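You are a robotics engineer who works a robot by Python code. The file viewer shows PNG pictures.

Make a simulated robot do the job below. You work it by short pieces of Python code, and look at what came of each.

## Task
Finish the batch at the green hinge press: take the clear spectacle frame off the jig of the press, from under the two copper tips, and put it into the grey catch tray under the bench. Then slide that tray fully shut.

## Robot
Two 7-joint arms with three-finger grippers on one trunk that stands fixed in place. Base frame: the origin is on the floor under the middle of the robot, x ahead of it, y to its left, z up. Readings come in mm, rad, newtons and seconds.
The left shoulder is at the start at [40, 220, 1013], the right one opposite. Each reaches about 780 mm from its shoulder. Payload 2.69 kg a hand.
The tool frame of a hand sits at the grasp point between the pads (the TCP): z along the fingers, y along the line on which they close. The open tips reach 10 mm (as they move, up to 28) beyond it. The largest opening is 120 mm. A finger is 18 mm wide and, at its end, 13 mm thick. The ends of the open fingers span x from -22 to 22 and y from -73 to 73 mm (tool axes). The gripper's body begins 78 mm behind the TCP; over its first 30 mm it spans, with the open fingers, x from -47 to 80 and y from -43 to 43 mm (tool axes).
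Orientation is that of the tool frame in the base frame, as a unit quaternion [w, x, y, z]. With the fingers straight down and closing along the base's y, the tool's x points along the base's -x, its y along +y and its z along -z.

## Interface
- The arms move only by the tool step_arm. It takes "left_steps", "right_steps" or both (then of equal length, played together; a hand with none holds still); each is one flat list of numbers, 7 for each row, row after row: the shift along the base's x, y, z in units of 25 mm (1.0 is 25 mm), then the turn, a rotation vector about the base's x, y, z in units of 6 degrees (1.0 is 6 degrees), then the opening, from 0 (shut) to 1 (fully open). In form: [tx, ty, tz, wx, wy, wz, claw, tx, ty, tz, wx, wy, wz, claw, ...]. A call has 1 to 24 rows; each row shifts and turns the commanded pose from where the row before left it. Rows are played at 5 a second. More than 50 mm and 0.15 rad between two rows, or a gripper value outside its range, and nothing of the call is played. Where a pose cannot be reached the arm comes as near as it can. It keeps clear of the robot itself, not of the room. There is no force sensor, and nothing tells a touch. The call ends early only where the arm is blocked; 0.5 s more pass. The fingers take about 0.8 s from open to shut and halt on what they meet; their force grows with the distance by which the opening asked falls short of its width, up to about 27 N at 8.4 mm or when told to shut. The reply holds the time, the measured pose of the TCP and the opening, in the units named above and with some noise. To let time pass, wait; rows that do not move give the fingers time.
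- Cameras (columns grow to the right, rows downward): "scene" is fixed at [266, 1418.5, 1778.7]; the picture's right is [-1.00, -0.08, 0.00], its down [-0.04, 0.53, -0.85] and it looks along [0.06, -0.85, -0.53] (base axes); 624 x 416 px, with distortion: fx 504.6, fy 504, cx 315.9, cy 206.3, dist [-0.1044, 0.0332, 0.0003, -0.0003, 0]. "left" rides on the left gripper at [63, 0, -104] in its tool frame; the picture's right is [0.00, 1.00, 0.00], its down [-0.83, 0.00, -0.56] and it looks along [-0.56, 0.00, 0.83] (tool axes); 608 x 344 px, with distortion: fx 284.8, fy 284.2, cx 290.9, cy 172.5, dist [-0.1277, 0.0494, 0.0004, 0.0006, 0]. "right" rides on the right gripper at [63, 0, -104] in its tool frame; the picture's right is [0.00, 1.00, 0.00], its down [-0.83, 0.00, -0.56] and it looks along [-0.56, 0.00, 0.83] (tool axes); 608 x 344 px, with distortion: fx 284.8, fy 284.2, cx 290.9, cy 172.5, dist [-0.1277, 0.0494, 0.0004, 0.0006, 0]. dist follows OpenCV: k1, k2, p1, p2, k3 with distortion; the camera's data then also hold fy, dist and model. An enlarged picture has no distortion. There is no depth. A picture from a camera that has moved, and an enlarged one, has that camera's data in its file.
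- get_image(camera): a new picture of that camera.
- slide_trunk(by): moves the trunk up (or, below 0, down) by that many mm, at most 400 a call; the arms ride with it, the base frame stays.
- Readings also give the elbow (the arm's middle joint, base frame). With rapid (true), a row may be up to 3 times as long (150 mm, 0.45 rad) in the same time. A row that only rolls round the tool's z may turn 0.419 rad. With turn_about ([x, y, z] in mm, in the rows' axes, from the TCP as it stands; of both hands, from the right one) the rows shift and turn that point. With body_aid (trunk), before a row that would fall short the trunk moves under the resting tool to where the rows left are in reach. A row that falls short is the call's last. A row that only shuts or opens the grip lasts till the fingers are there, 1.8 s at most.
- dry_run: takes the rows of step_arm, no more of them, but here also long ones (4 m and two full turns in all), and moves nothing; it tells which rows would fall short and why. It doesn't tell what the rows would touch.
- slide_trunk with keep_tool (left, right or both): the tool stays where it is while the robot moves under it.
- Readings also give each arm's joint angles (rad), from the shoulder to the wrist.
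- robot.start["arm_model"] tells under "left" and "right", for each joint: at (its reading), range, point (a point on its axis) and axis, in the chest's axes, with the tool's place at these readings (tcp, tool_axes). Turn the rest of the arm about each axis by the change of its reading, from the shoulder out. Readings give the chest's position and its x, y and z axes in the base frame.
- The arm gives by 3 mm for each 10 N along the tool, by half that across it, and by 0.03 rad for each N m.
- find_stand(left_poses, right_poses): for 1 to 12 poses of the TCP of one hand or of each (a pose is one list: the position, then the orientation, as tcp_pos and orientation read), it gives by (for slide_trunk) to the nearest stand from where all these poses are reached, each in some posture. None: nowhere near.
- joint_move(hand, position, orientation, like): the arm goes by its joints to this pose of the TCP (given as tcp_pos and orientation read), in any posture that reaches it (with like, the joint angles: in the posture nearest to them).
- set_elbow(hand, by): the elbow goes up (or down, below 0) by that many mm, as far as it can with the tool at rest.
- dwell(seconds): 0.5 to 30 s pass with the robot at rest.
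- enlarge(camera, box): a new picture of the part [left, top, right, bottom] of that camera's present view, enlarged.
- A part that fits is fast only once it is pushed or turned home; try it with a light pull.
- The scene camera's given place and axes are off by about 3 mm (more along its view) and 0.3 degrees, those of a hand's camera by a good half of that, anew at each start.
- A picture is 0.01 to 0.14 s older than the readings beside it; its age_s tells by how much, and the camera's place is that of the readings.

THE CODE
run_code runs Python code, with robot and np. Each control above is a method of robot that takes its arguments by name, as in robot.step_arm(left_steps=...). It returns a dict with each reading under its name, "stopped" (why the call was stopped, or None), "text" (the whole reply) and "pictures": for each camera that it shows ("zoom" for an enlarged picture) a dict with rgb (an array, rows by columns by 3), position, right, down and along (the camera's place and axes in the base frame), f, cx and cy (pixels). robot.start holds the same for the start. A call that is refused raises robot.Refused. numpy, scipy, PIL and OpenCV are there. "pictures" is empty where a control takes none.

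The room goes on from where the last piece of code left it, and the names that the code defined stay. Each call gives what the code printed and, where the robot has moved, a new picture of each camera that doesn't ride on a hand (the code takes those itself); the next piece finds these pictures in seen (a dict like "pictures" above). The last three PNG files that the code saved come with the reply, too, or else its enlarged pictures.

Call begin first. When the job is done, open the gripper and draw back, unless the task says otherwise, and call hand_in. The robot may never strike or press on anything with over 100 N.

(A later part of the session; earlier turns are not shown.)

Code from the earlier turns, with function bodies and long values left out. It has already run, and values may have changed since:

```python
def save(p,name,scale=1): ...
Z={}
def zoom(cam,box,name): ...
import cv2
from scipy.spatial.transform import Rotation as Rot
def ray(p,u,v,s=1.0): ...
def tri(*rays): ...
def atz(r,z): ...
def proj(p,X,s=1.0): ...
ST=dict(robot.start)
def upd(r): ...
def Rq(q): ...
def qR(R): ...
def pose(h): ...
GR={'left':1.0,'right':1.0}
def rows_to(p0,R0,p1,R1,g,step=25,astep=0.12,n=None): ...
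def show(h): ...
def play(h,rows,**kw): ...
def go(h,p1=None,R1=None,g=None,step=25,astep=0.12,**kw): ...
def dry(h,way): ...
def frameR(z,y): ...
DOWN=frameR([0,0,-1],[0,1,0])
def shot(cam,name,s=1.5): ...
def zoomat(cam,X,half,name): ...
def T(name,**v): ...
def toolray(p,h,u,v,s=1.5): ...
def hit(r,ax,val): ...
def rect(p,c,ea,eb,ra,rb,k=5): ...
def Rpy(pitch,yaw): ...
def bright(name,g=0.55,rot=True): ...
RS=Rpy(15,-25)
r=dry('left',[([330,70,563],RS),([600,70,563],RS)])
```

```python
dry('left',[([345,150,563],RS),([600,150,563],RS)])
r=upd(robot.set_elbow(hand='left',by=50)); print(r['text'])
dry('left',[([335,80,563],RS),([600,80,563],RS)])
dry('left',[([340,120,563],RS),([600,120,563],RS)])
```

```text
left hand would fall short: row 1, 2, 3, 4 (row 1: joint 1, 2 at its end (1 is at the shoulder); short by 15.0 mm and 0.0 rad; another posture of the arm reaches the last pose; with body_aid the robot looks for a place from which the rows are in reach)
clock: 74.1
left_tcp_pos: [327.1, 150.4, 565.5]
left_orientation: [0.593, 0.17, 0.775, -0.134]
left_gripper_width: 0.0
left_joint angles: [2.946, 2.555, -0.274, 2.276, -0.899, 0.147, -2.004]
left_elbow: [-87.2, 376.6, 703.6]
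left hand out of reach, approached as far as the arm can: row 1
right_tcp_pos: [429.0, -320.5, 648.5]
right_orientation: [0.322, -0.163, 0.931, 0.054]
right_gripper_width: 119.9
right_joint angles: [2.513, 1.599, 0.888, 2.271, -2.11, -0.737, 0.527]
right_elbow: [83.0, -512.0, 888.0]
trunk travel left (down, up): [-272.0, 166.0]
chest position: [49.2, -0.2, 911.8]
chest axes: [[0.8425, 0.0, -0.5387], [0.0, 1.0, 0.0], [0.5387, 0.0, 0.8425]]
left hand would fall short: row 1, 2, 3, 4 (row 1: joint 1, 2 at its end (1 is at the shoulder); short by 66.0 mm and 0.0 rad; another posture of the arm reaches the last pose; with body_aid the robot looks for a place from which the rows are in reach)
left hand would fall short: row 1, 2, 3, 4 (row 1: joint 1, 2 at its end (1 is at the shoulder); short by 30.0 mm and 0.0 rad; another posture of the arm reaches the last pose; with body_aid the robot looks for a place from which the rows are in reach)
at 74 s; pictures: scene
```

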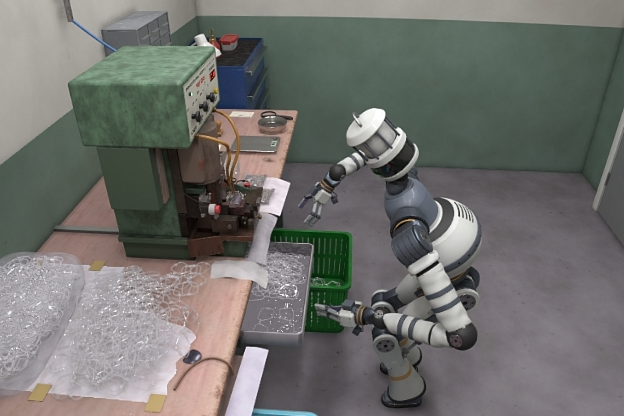

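```python
from scipy.optimize import least_squares
AM=robot.start['arm_model']
def fk(h,q,full=False):
    m=AM[h]; Rr=np.eye(3); t=np.zeros(3); pts=[]
    for i in range(7):
        ax=np.array(m['axis'][i]);ax=ax/np.linalg.norm(ax); p=np.array(m['point'][i]); pts.append(Rr@p+t)
        Ri=Rot.from_rotvec(ax*(q[i]-m['at'][i])).as_matrix()
        t=Rr@(p-Ri@p)+t; Rr=Rr@Ri
    C=np.array(ST['chest axes']).T; c=np.array(ST['chest position'])
    P_=C@(Rr@np.array(m['tcp'])+t)+c; R_=Rot.from_matrix(C@Rr@np.array(m['tool_axes']).T)
    return (P_,R_,[C@p+c for p in pts]) if full else (P_,R_)
print(fk('left',ST['left_joint angles'])[0],pose('left')[0],(fk('left',ST['left_joint angles'])[1]*pose('left')[1].inv()).magnitude())
def ik(h,P_,R_,q0,elb=None,w=0.02):
    rg=np.array(AM[h]['range'])
    def f(q):
        p,R,pts=fk(h,q,True)
        return np.r_[p-P_,200*(R*R_.inv()).as_rotvec(),(w*(pts[3][2]-elb) if elb is not None else 0),0.05*(q-q0)]
    s=least_squares(f,np.clip(q0,rg[:,0]+1e-3,rg[:,1]-1e-3),bounds=(rg[:,0],rg[:,1]))
    return s.x,np.linalg.norm(s.fun[:6]),fk(h,s.x,True)[2][3].round(0)
rng=np.random.default_rng(0)
for ez in (700,740,780,820):
    sols=[]
    for k in range(8):
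        q0=np.array([rng.uniform(-1,2.9),rng.uniform(0.5,2.5),rng.uniform(0,2.5),2.2,rng.uniform(-2,2),rng.uniform(-1,1),rng.uniform(-2,2)])
        q,e,el=ik('left',np.array([325,150,565]),RS,q0,ez,0.1)
        if e<1 and not any(np.abs(q-s).max()<0.2 for s in sols): sols.append(q); print(ez,q.round(2),el)
```

```text
[327.54495661 150.25687945 565.17826689] [327.1 150.4 565.5] 0.0036962896036024304
700 [-0.03  0.88  2.57  2.27 -1.31  0.47 -1.45] [-25. 434. 724.]
700 [-0.03  0.88  2.57  2.27  1.83 -0.47  1.69] [-25. 434. 724.]
740 [ 0.27  1.06  2.19  2.27 -1.31  0.71 -1.34] [ 33. 462. 740.]
740 [ 0.26  1.06  2.19  2.27  1.83 -0.71  1.81] [ 33. 462. 740.]
740 [ 2.97  2.47 -0.34  2.28  1.95 -0.22  1.46] [-73. 393. 711.]
780 [ 1.55  0.95  0.68  2.27 -1.17  1.39 -1.08] [207. 446. 780.]
820 [ 1.87  0.31  0.09  2.28  2.32 -2.01  2.46] [326. 307. 799.]
820 [ 1.87  0.31  0.09  2.28 -0.83  2.01 -0.68] [326. 307. 799.]
at 74 s; pictures: none, as the robot has not moved
```

```python
way=[([322,290,567],RS),([335,340,632],Rpy(35,-30)),([385,325,660],Rpy(48,-22)),([380,290,720],Rpy(80,-15)),([400,200,780],DOWN)]
r=dry('left',way)
for p_,R_ in way:
    r=go('left',p_,R_,step=20)
    if r['stopped'] or np.linalg.norm(pose('left')[0]-p_)>10: print(r['text']); break
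```

```text
every row is in reach
left [322.2 287.8 566.6] x [-0.232  0.114 -0.966] y [0.421 0.907 0.006] z [ 0.877 -0.406 -0.258] w 0.0 elb [-109.4, 399.6, 748.2] j [2.731, 2.494, 0.243, 2.119, -0.52, -0.286, -2.11]
left [335.  340.4 631.6] x [-0.501  0.287 -0.816] y [ 0.499  0.867 -0.001] z [ 0.707 -0.408 -0.577] w 0.0 elb [-24.5, 498.3, 924.5] j [1.751, 1.976, 1.208, 2.318, -0.354, -0.056, -1.682]
left [386.2 326.1 662.2] x [-0.689  0.278 -0.67 ] y [0.374 0.927 0.001] z [ 0.621 -0.25  -0.743] w 0.0 elb [87.7, 488.3, 1013.9] j [0.565, 2.028, 2.503, 2.402, 0.295, 0.257, -1.752]
left [377.5 288.4 719.5] x [-0.949  0.258 -0.181] y [ 0.263  0.965 -0.002] z [ 0.174 -0.049 -0.983] w 0.0 elb [164.8, 487.3, 851.9] j [1.464, 1.229, 2.464, 2.269, 1.454, 1.754, -2.492]
left [402.4 202.3 780.6] x [-1.    -0.006  0.002] y [-0.006  1.     0.002] z [-0.002  0.002 -1.   ] w 0.0 elb [279.8, 419.1, 904.1] j [2.105, 0.843, 1.977, 1.991, 1.709, 1.93, -1.967]
at 82 s; pictures: scene
```

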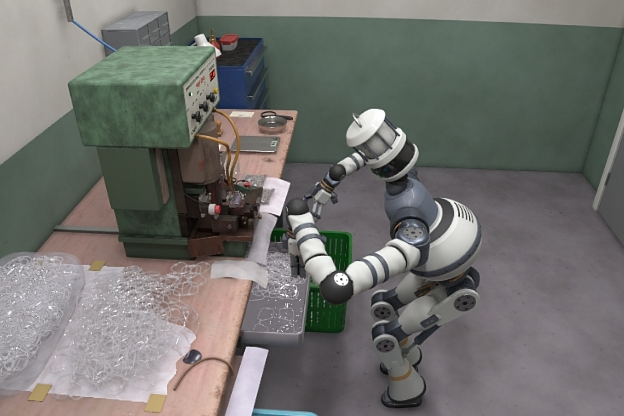

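```python
def dryf(h,way,step=45,astep=0.2):
    p0,R0=pose(h); rows=[]; idx=[]
    for p1,R1 in way:
        rows+=rows_to(p0,R0,p1,R1,GR[h],step=step,astep=astep); p0,R0=np.array(p1,float),R1; idx.append(len(rows))
    r=robot.dry_run(**{h+'_steps':[float(x) for row in rows[:24] for x in row]}); print(idx,r['text']); return r
dryf('left',[([330,100,640],Rpy(88,-10)),([330,40,575],Rpy(70,-10)),([335,40,565],Rpy(15,-10)),([600,60,565],Rpy(15,-25))])
dryf('left',[([330,100,640],Rpy(88,-10)),([330,40,575],Rpy(70,0)),([335,40,565],Rpy(15,0)),([600,60,565],Rpy(15,-25))])
dryf('left',[([340,200,640],Rpy(80,-30)),([330,150,575],Rpy(50,-60)),([335,70,565],Rpy(15,-50)),([600,70,565],Rpy(15,-40))])
```

```text
[5, 7, 12, 18] every row is in reach
[5, 7, 12, 18] left hand would fall short: row 12, 13 (row 12: joint 2, 6 at its end (1 is at the shoulder); short by 2.0 mm and 0.175 rad; another posture of the arm reaches the last pose; with body_aid the robot looks for a place from which the rows are in reach)
[4, 8, 12, 18] every row is in reach
at 82 s; pictures: scene
```

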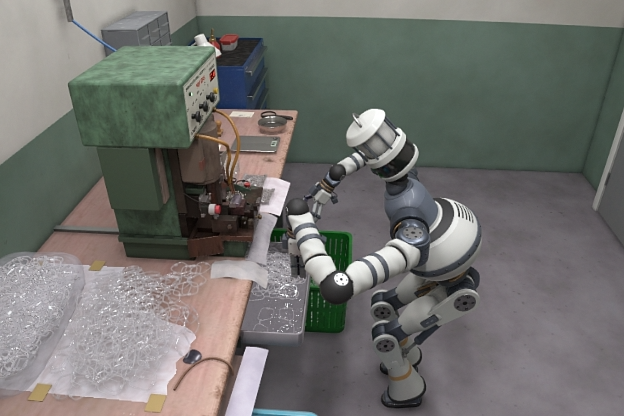

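```python
way=[([345,200,700],Rpy(85,-15)),([335,200,640],Rpy(80,-30)),([325,150,578],Rpy(50,-60)),([325,75,565],Rpy(15,-48))]
for p_,R_ in way:
    r=go('left',p_,R_,step=20)
    if r['stopped'] or np.linalg.norm(pose('left')[0]-p_)>10: print(r['text']); break
dryf('left',[([335,70,563],Rpy(15,-35)),([600,70,563],Rpy(15,-35))],step=15,astep=0.1)
shot('left','x0'); zoomat('scene',[300,150,560],110,'x2')
```

```text
left [344.3 197.  701.1] x [-0.961  0.261 -0.086] y [0.262 0.965 0.005] z [ 0.084 -0.017 -0.996] w 0.0 elb [236.5, 455.1, 891.2] j [2.047, 1.028, 1.756, 2.377, 1.536, 1.641, -2.066]
left [335.5 199.7 637.2] x [-0.852  0.497 -0.164] y [ 0.504  0.864 -0.003] z [ 0.14  -0.085 -0.986] w 0.0 elb [205.9, 470.5, 867.3] j [1.895, 1.134, 1.63, 2.452, 1.264, 1.426, -2.342]
left [323.9 153.  579.1] x [-0.385  0.657 -0.648] y [ 0.864  0.504 -0.002] z [ 0.325 -0.561 -0.761] w 0.0 elb [139.7, 497.0, 851.3] j [1.592, 1.351, 1.417, 2.423, 0.766, 0.543, -2.871]
left [325.8  75.4 563.1] x [-0.176  0.191 -0.966] y [ 0.745  0.667 -0.004] z [ 0.643 -0.721 -0.259] w 0.0 elb [32.9, 436.2, 708.8] j [0.3, 0.916, 2.377, 2.196, -1.023, 0.134, -1.691]
[3, 21] every row is in reach
at 88 s; pictures: scene, x0.png, x2.png
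```

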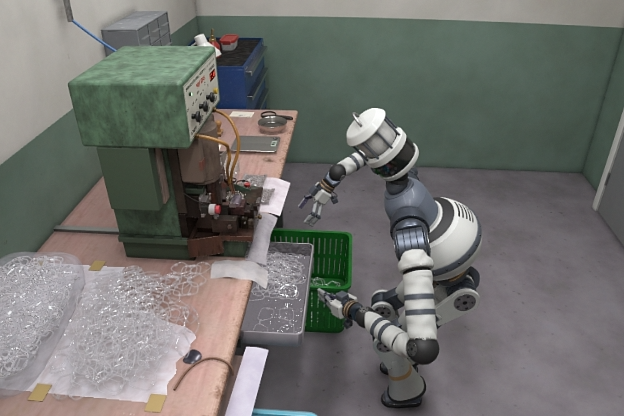

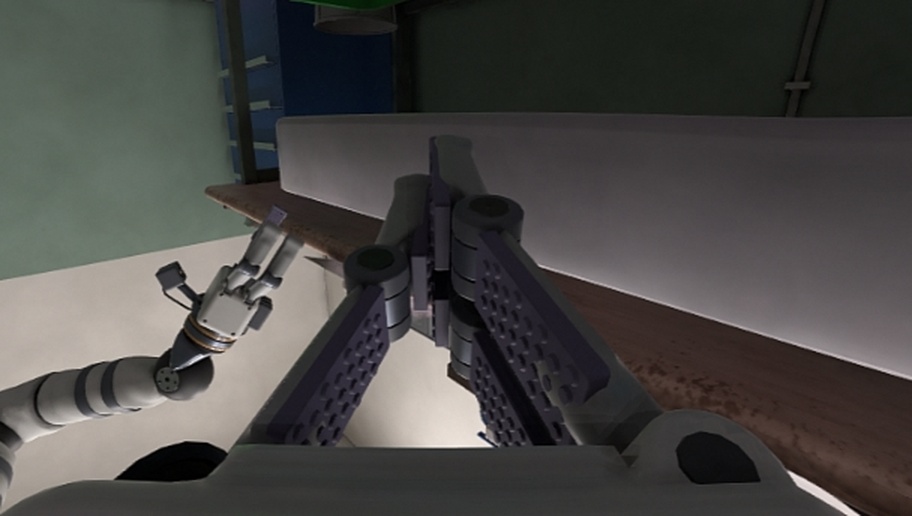

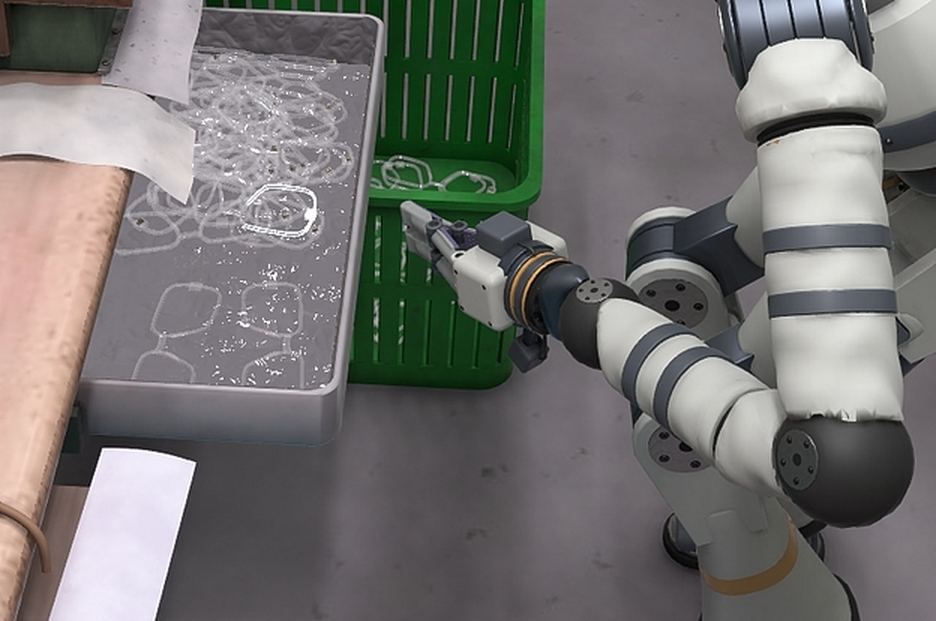

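```python
RS=Rpy(15,-32)
go('left',[335,65,563],RS,step=8,astep=0.06)
go('left',[435,65,563],RS,step=6)
shot('right','y1'); shot('left','x1'); zoomat('scene',[400,120,560],110,'y2')
```

```text
left [334.3  64.7 562.5] x [-0.22   0.141 -0.965] y [0.533 0.846 0.002] z [ 0.817 -0.514 -0.262] w 0.0 elb [28.4, 409.9, 682.1] j [0.344, 0.785, 2.189, 2.232, -1.044, 0.559, -1.77]
left [434.2  62.7 562.6] x [-0.215  0.141 -0.966] y [0.532 0.846 0.005] z [ 0.819 -0.514 -0.257] w 0.0 elb [105.5, 397.6, 672.7] j [0.682, 0.731, 2.157, 2.04, -0.726, 0.492, -1.852]
at 94 s; pictures: scene, y1.png, x1.png, y2.png
```

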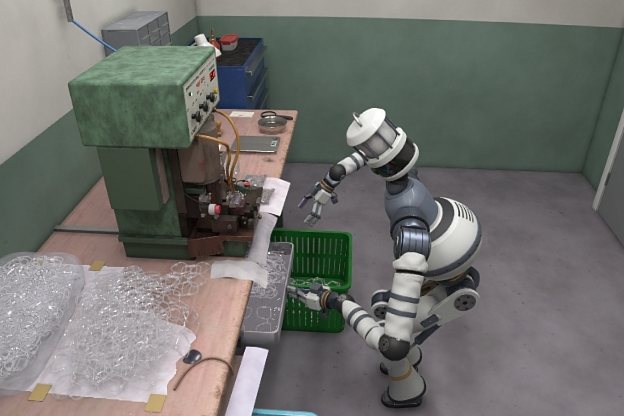

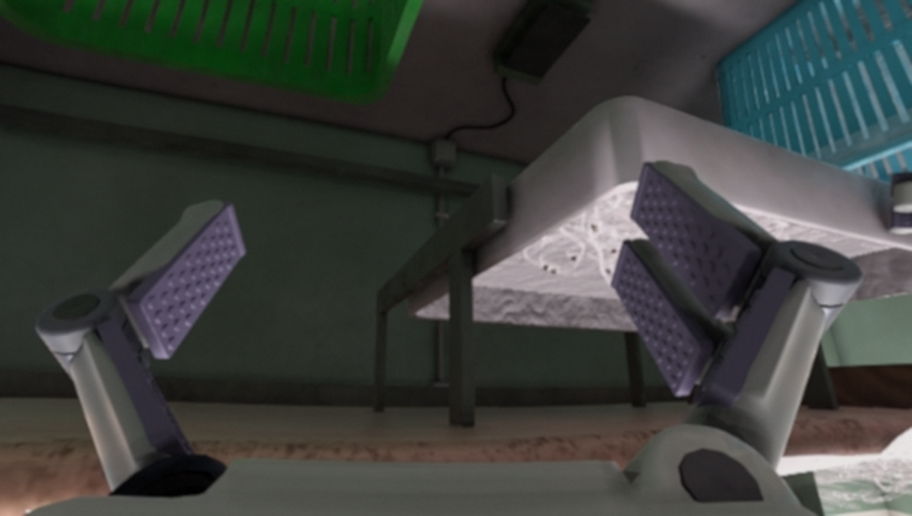

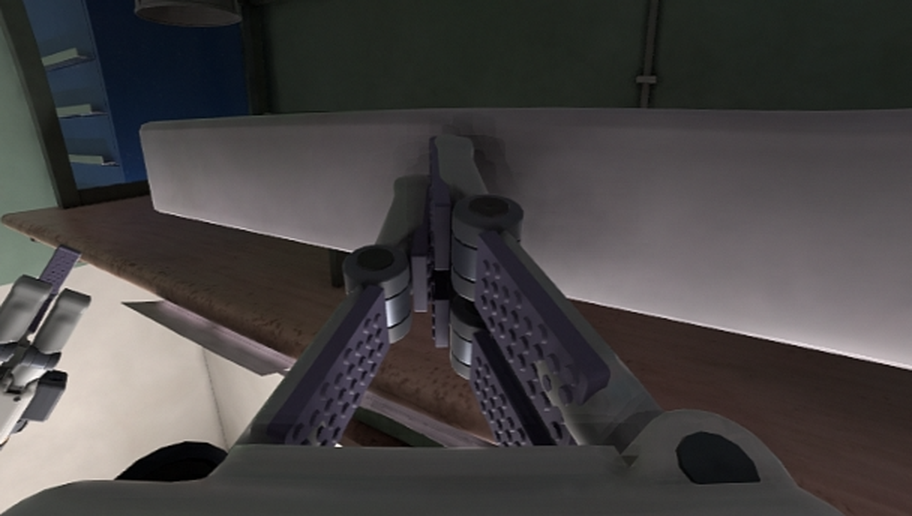

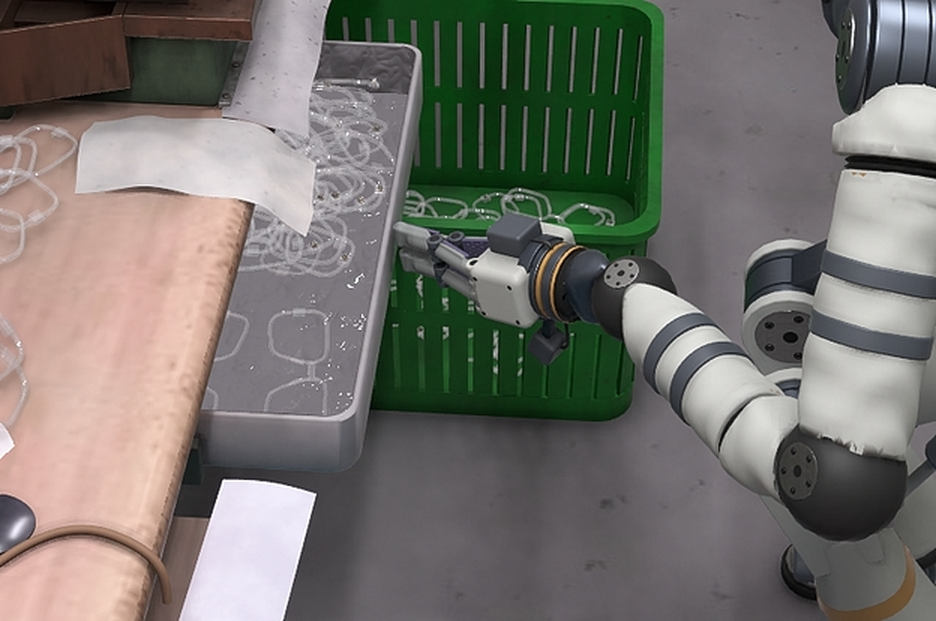

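```python
def gray(p): return cv2.GaussianBlur(cv2.cvtColor(np.asarray(p['rgb']).astype(np.uint8),cv2.COLOR_RGB2GRAY).astype(np.float32),(0,0),1.5)
def edge_row(g,col=560):
    # row of the tray's lower front edge against the blue basket, sub-pixel
    pr=g[20:170,col-4:col+5].mean(1); return pr
x_start=pose('left')[0][0]; cmd=x_start; prev=gray(robot.get_image(camera='right')['pictures']['right']); log=[]
def pushstep(d):
    global cmd,prev
    r=upd(robot.step_arm(left_steps=[d/50,0,0,0,0,0,0]*2)); cmd+=d
    p=robot.get_image(camera='right')['pictures']['right']; g=gray(p)
    roi=(slice(55,150),slice(335,425)); a_,b_=g[roi],prev[roi]
    df=float(np.abs(a_/a_.mean()-b_/b_.mean()).mean()*100); prev=g
    P_=pose('left')[0]; log.append((cmd,P_,df,p)); print(round(cmd,1),P_,'lag',round(cmd-P_[0],1),'diff',round(df,2),r['stopped'])
    return cmd-P_[0],df,r['stopped']
for i in range(16):
    lag,df,st=pushstep(6)
    if lag>3.5 or st or (len(log)>1 and df<0.45*log[-2][2]): break
shot('right','y1'); zoomat('scene',[450,120,560],110,'y2'); show('left')
```

```text
440.2 [440.4  63.3 563.1] lag -0.2 diff 4.66 None
446.2 [444.8  64.6 562.9] lag 1.4 diff 4.43 None
452.2 [451.8  63.7 563.9] lag 0.4 diff 5.21 None
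458.2 [457.6  64.3 563.7] lag 0.6 diff 4.89 None
464.2 [464.3  64.8 564.1] lag -0.1 diff 4.78 None
470.2 [469.7  63.6 563.4] lag 0.5 diff 5.35 None
476.2 [475.8  63.  563.2] lag 0.4 diff 5.95 None
482.2 [483.2  63.1 563.3] lag -1.0 diff 5.88 None
488.2 [489.8  64.2 563.7] lag -1.6 diff 6.34 None
494.2 [496.6  63.8 563.3] lag -2.4 diff 5.86 None
500.2 [500.4  62.9 563.5] lag -0.2 diff 4.32 None
506.2 [506.1  63.6 562.8] lag 0.1 diff 4.84 None
512.2 [511.4  63.6 563.1] lag 0.8 diff 5.18 None
518.2 [518.   62.9 563. ] lag 0.2 diff 5.4 None
524.2 [525.5  64.3 563.5] lag -1.3 diff 6.3 None
530.2 [525.1  63.7 563.3] lag 5.1 diff 1.85 None
left [525.1  63.7 563.3] x [-0.211  0.14  -0.968] y [0.532 0.847 0.006] z [ 0.82  -0.514 -0.253] w 0.0 elb [175.0, 375.0, 676.2] j [0.956, 0.644, 2.112, 1.763, -0.543, 0.372, -1.869]
at 105 s; pictures: scene, y1.png, y2.png
```

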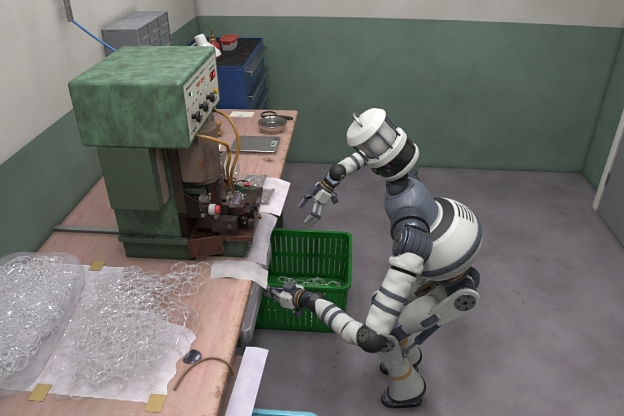

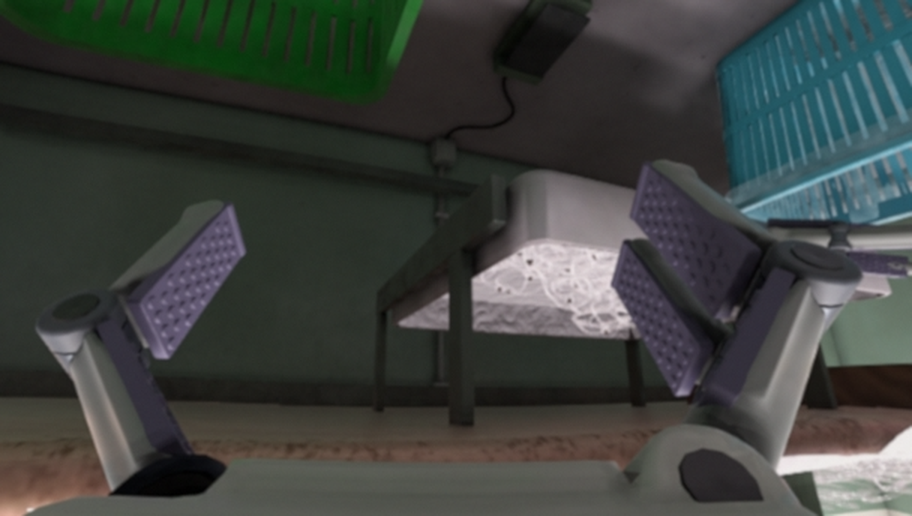

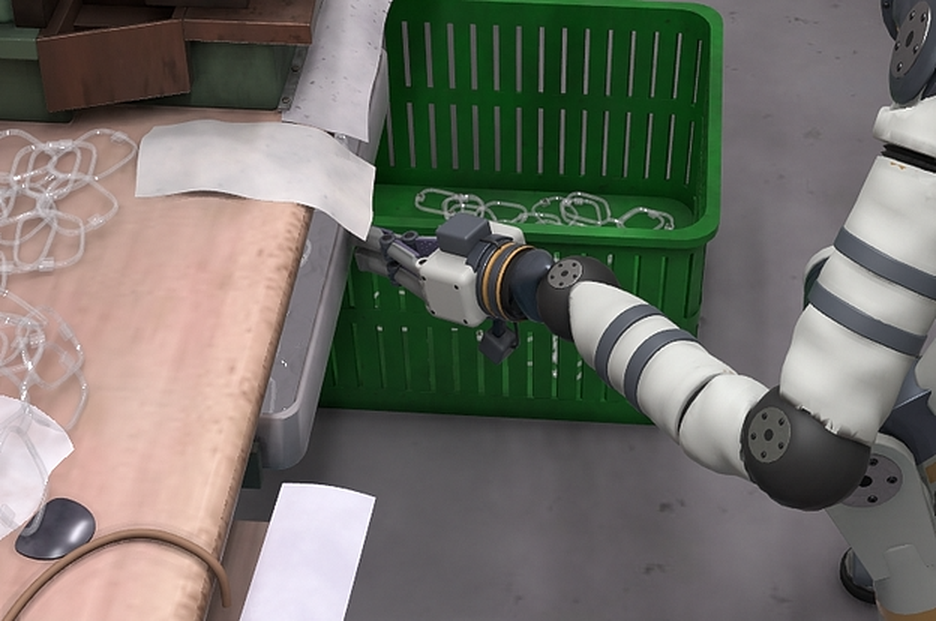

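```python
zoom('right',[230,90,430,290],'z0'); bright('z0')
for i in range(2):
    lag,df,st=pushstep(3)
    if st: break
upd(robot.dwell(seconds=0.6)); show('left')
zoom('right',[230,90,430,290],'z1'); bright('z1')
shot('left','z2'); bright('z2',0.7)
```

```text
z0 (346, 608, 3) {'position': array([ 320.6, -358.9,  693.2]), 'right': array([-0.3427,  0.9394, -0.0078]), 'down': array([0.2876, 0.1128, 0.9511]), 'along': array([ 0.8943,  0.3237, -0.3088]), 'f': 469.9, 'cx': 235.2, 'cy': 141.8, 'age_s': 0.033}
533.2 [525.3  63.7 563.2] lag 7.9 diff 0.97 None
536.2 [525.4  63.7 563.3] lag 10.8 diff 0.86 None
left [525.4  63.7 563.2] x [-0.206  0.137 -0.969] y [0.536 0.844 0.006] z [ 0.819 -0.518 -0.247] w 0.0 elb [172.7, 378.1, 676.7] j [0.955, 0.642, 2.117, 1.756, -0.553, 0.358, -1.864]
z1 (346, 608, 3) {'position': array([ 320.1, -358.7,  693.6]), 'right': array([-0.3426,  0.9395, -0.0082]), 'down': array([0.2869, 0.1129, 0.9513]), 'along': array([ 0.8946,  0.3236, -0.3082]), 'f': 469.9, 'cx': 235.2, 'cy': 141.8, 'age_s': 0.027}
at 107 s; pictures: scene, z0.png, z1.png, z2.png
```

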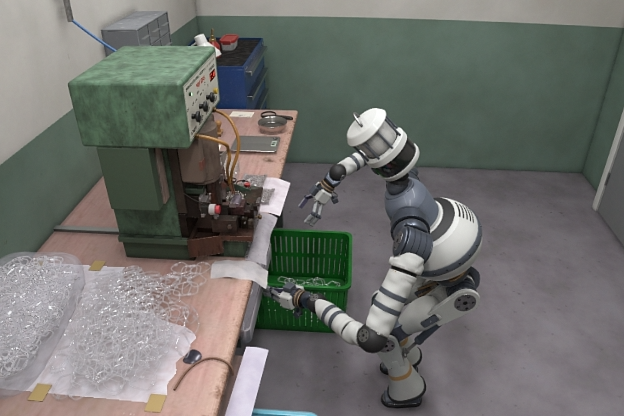

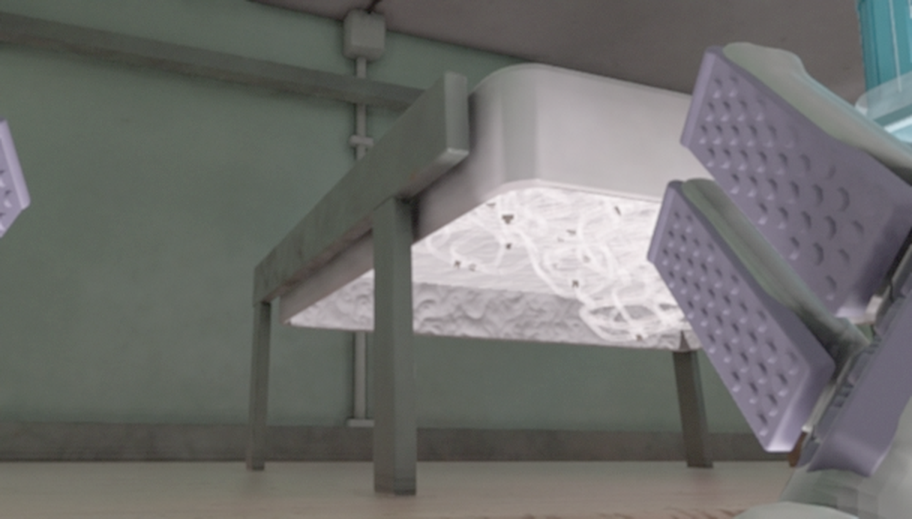

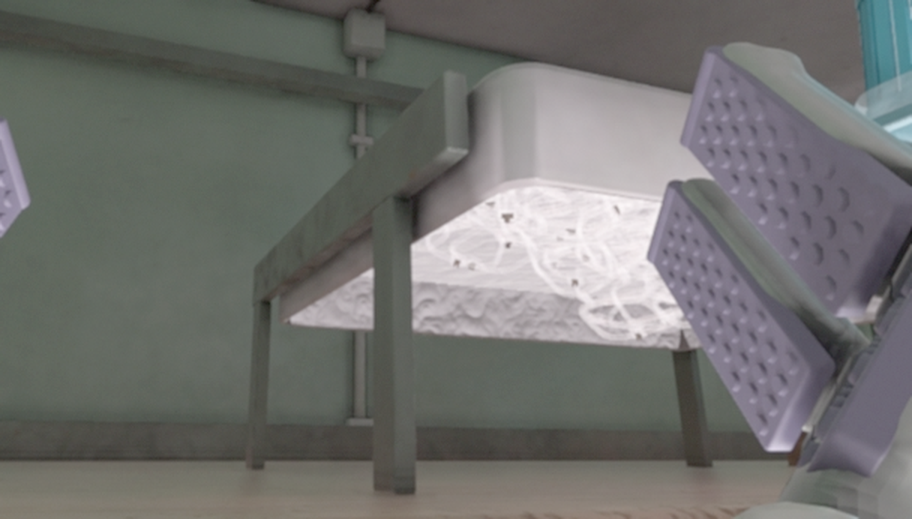

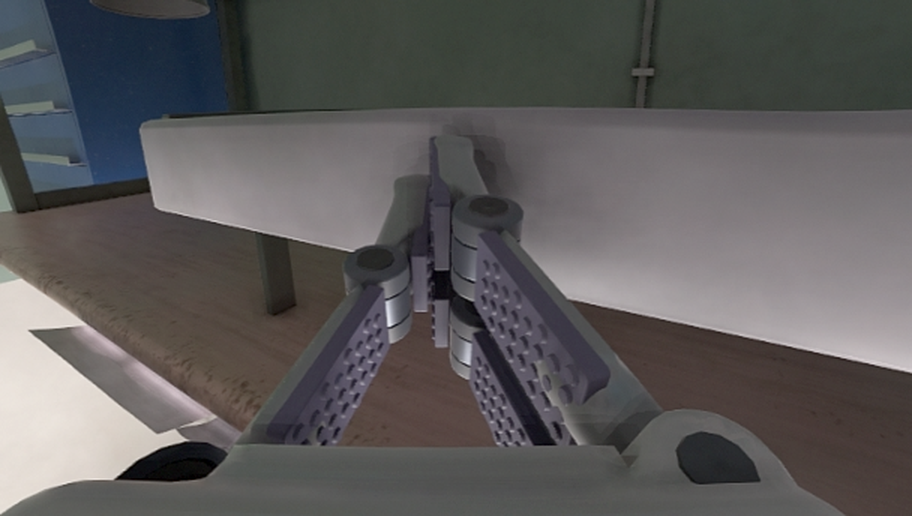

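```python
for uv in [(285,322),(256,268),(258,465),(455,152),(395,492)]: print(uv,hit(ray(Z['z1'],*uv,1.5),1,-200),hit(ray(Z['z1'],*uv,1.5),1,-215))
r=play('left',[[-0.16,0,0,0,0,0,0]]*5+[[-0.6,0,0,0,0,0,0]]*6); show('left')
upd(robot.dwell(seconds=2))
zoom('right',[230,90,430,290],'z3'); bright('z3')
shot('left','z4'); bright('z4',0.7)
zoomat('scene',[520,250,570],50,'z5')
```

```text
(285, 322) [ 936.3 -200.   592. ] [ 878.  -215.   601.6]
(256, 268) [1073.7 -200.   511.7] [1002.4 -215.   528.9]
(258, 465) [1018.  -200.   715.7] [ 952.  -215.   713.6]
(455, 152) [ 609.5 -200.   555.4] [ 582.2 -215.   568.5]
(395, 492) [ 689.6 -200.   719. ] [ 654.7 -215.   716.6]
left [425.5  64.4 563.3] x [-0.216  0.137 -0.967] y [0.525 0.851 0.003] z [ 0.823 -0.506 -0.256] w 0.0 elb [102.6, 399.5, 671.4] j [0.667, 0.744, 2.149, 2.061, -0.756, 0.513, -1.829]
z3 (346, 608, 3) {'position': array([ 321.8, -357.8,  693.4]), 'right': array([-0.3425,  0.9395, -0.0078]), 'down': array([0.2902, 0.1137, 0.9503]), 'along': array([ 0.8936,  0.3232, -0.3115]), 'f': 469.9, 'cx': 235.2, 'cy': 141.8, 'age_s': 0.047}
at 111 s; pictures: scene, z3.png, z4.png, z5.png
```

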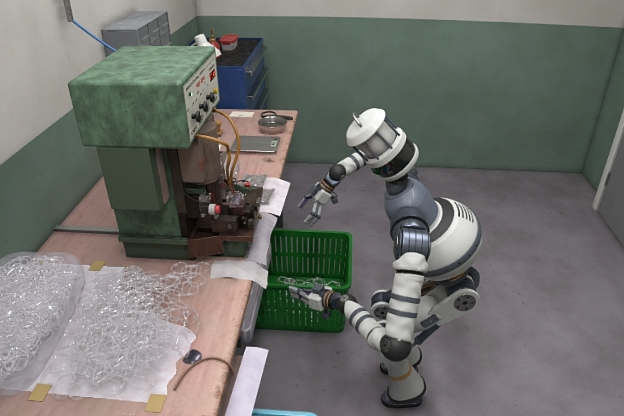

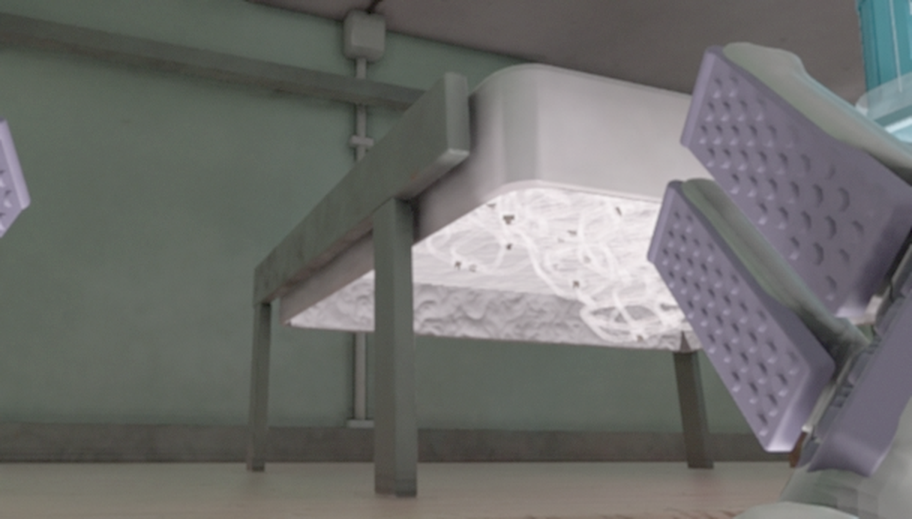

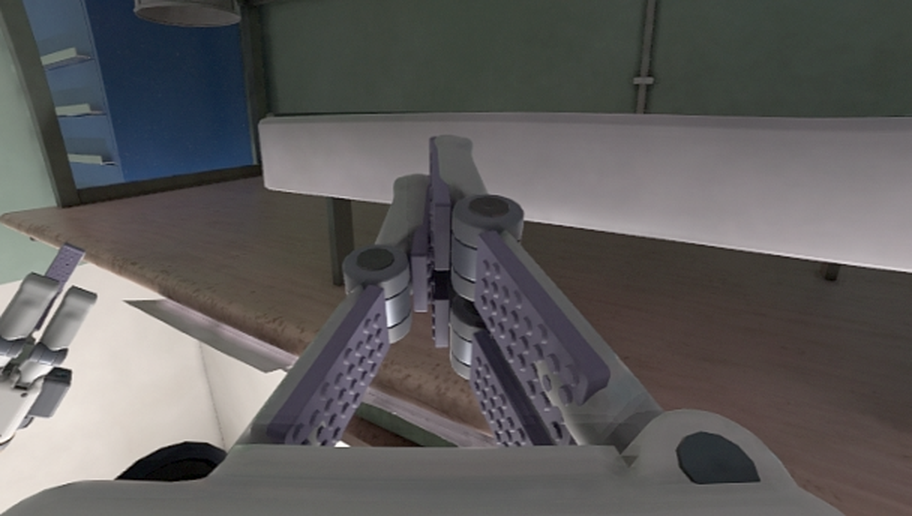

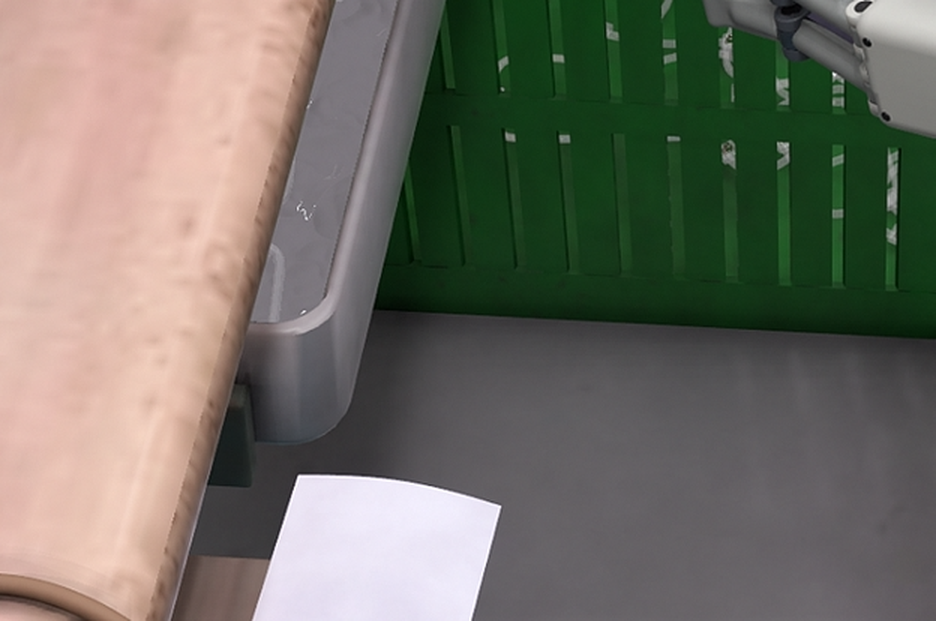

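```python
go('left',[370,100,575],Rpy(15,-40),step=15)
go('left',g=1.0)
go('right',[370,-330,700],Rpy(75,15),step=15)
upd(robot.dwell(seconds=1.5)); show('left')
zoom('scene',[170,150,300,280],'f1'); zoom('scene',[60,20,330,280],'f2'); zoomat('scene',[520,250,570],50,'f3')
```

```text
left [372.   98.9 576.2] x [-0.2    0.166 -0.966] y [ 0.645  0.764 -0.003] z [ 0.737 -0.624 -0.26 ] w 0.0 elb [69.6, 450.6, 720.5] j [0.51, 0.99, 2.227, 2.201, -0.967, 0.34, -1.587]
left [372.1  98.9 576.2] x [-0.199  0.167 -0.966] y [ 0.647  0.763 -0.001] z [ 0.736 -0.625 -0.259] w 119.9 elb [71.7, 451.3, 720.3] j [0.51, 0.99, 2.227, 2.201, -0.969, 0.339, -1.587]
right [ 369.8 -328.   701. ] x [-0.934 -0.247 -0.259] y [-0.257  0.966  0.006] z [ 0.249  0.072 -0.966] w 119.9 elb [100.5, -510.4, 908.3] j [2.705, 1.536, 1.045, 2.304, -1.653, -1.353, 0.513]
left [372.1  98.9 576.2] x [-0.199  0.167 -0.966] y [ 0.647  0.763 -0.001] z [ 0.736 -0.625 -0.259] w 119.9 elb [71.7, 451.3, 720.3] j [0.51, 0.99, 2.227, 2.201, -0.969, 0.339, -1.587]
f1 (414, 624, 3) {'position': array([ 266. , 1418.5, 1778.7]), 'right': array([-0.9971, -0.0756,  0.    ]), 'down': array([-0.0399,  0.5258, -0.8496]), 'along': array([ 0.0643, -0.8472, -0.5274]), 'f': 1588.7, 'cx': 569.1, 'cy': 179.1, 'age_s': 0.035}
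f2 (414, 624, 3) {'position': array([ 266. , 1418.5, 1778.7]), 'right': array([-0.9971, -0.0756,  0.    ]), 'down': array([-0.0399,  0.5258, -0.8496]), 'along': array([ 0.0643, -0.8472, -0.5274]), 'f': 774.0, 'cx': 504.9, 'cy': 297.5, 'age_s': 0.035}
at 117 s; pictures: scene, f1.png, f2.png, f3.png
```

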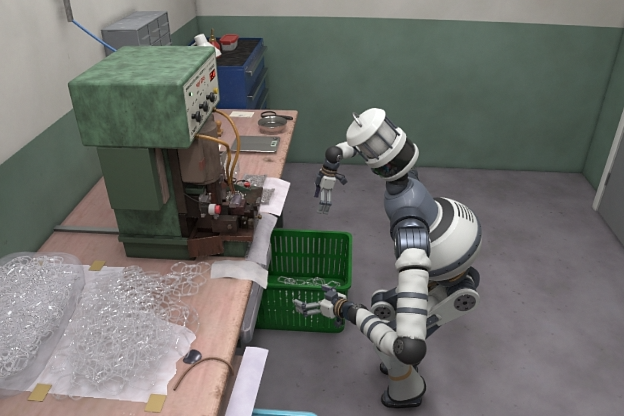

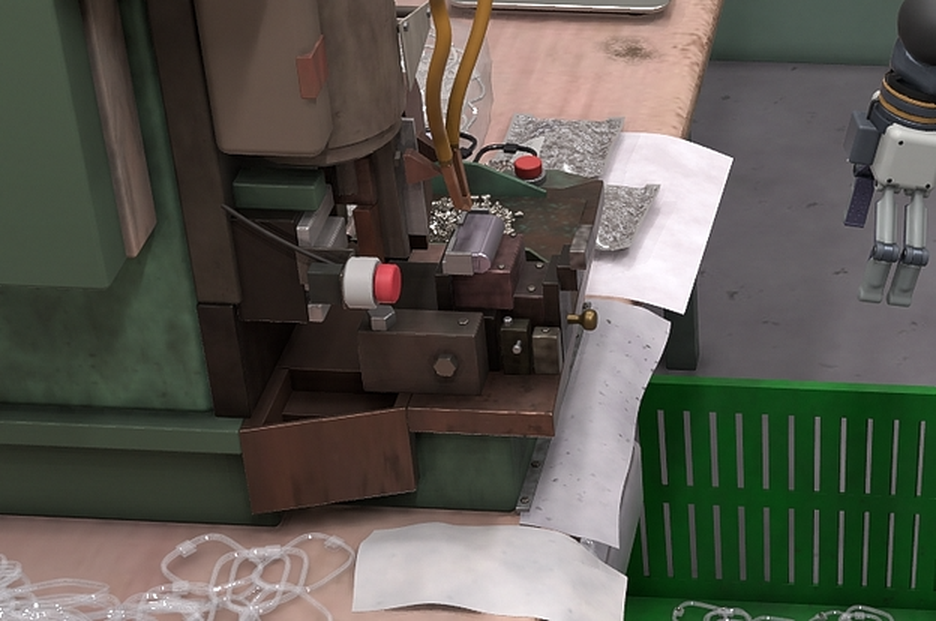

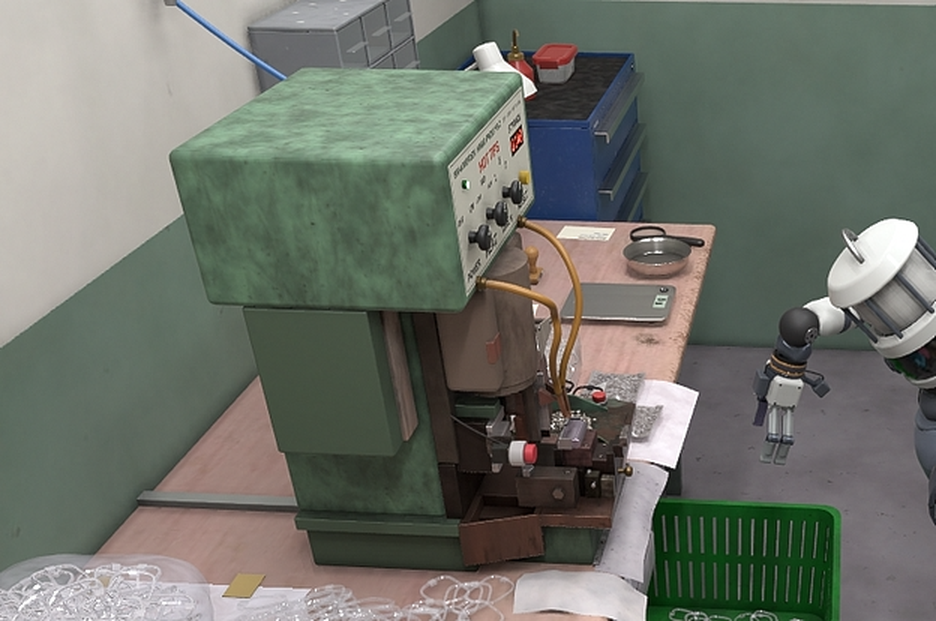

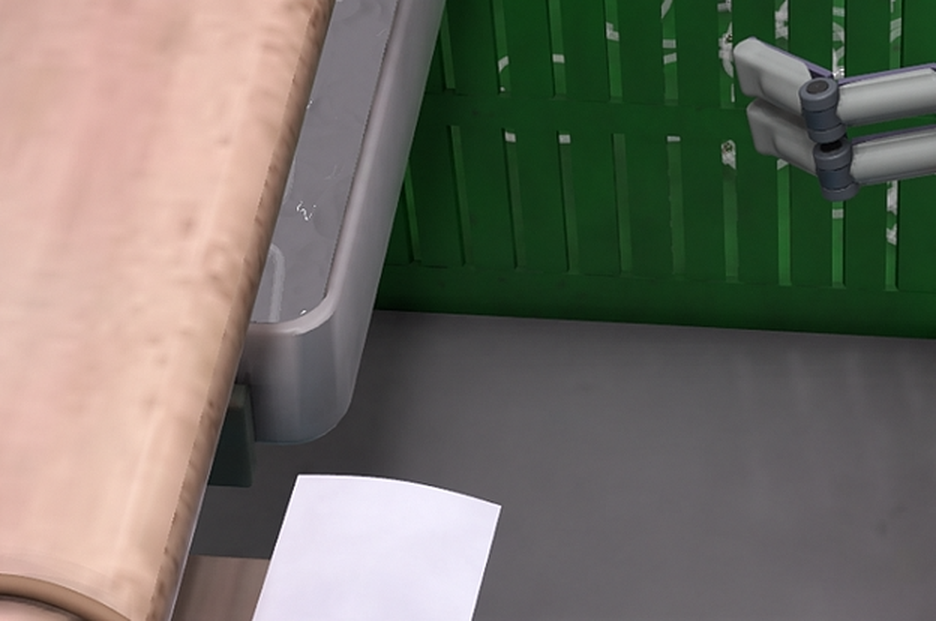

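Request:
hand_in()

```text
Handed in.
```

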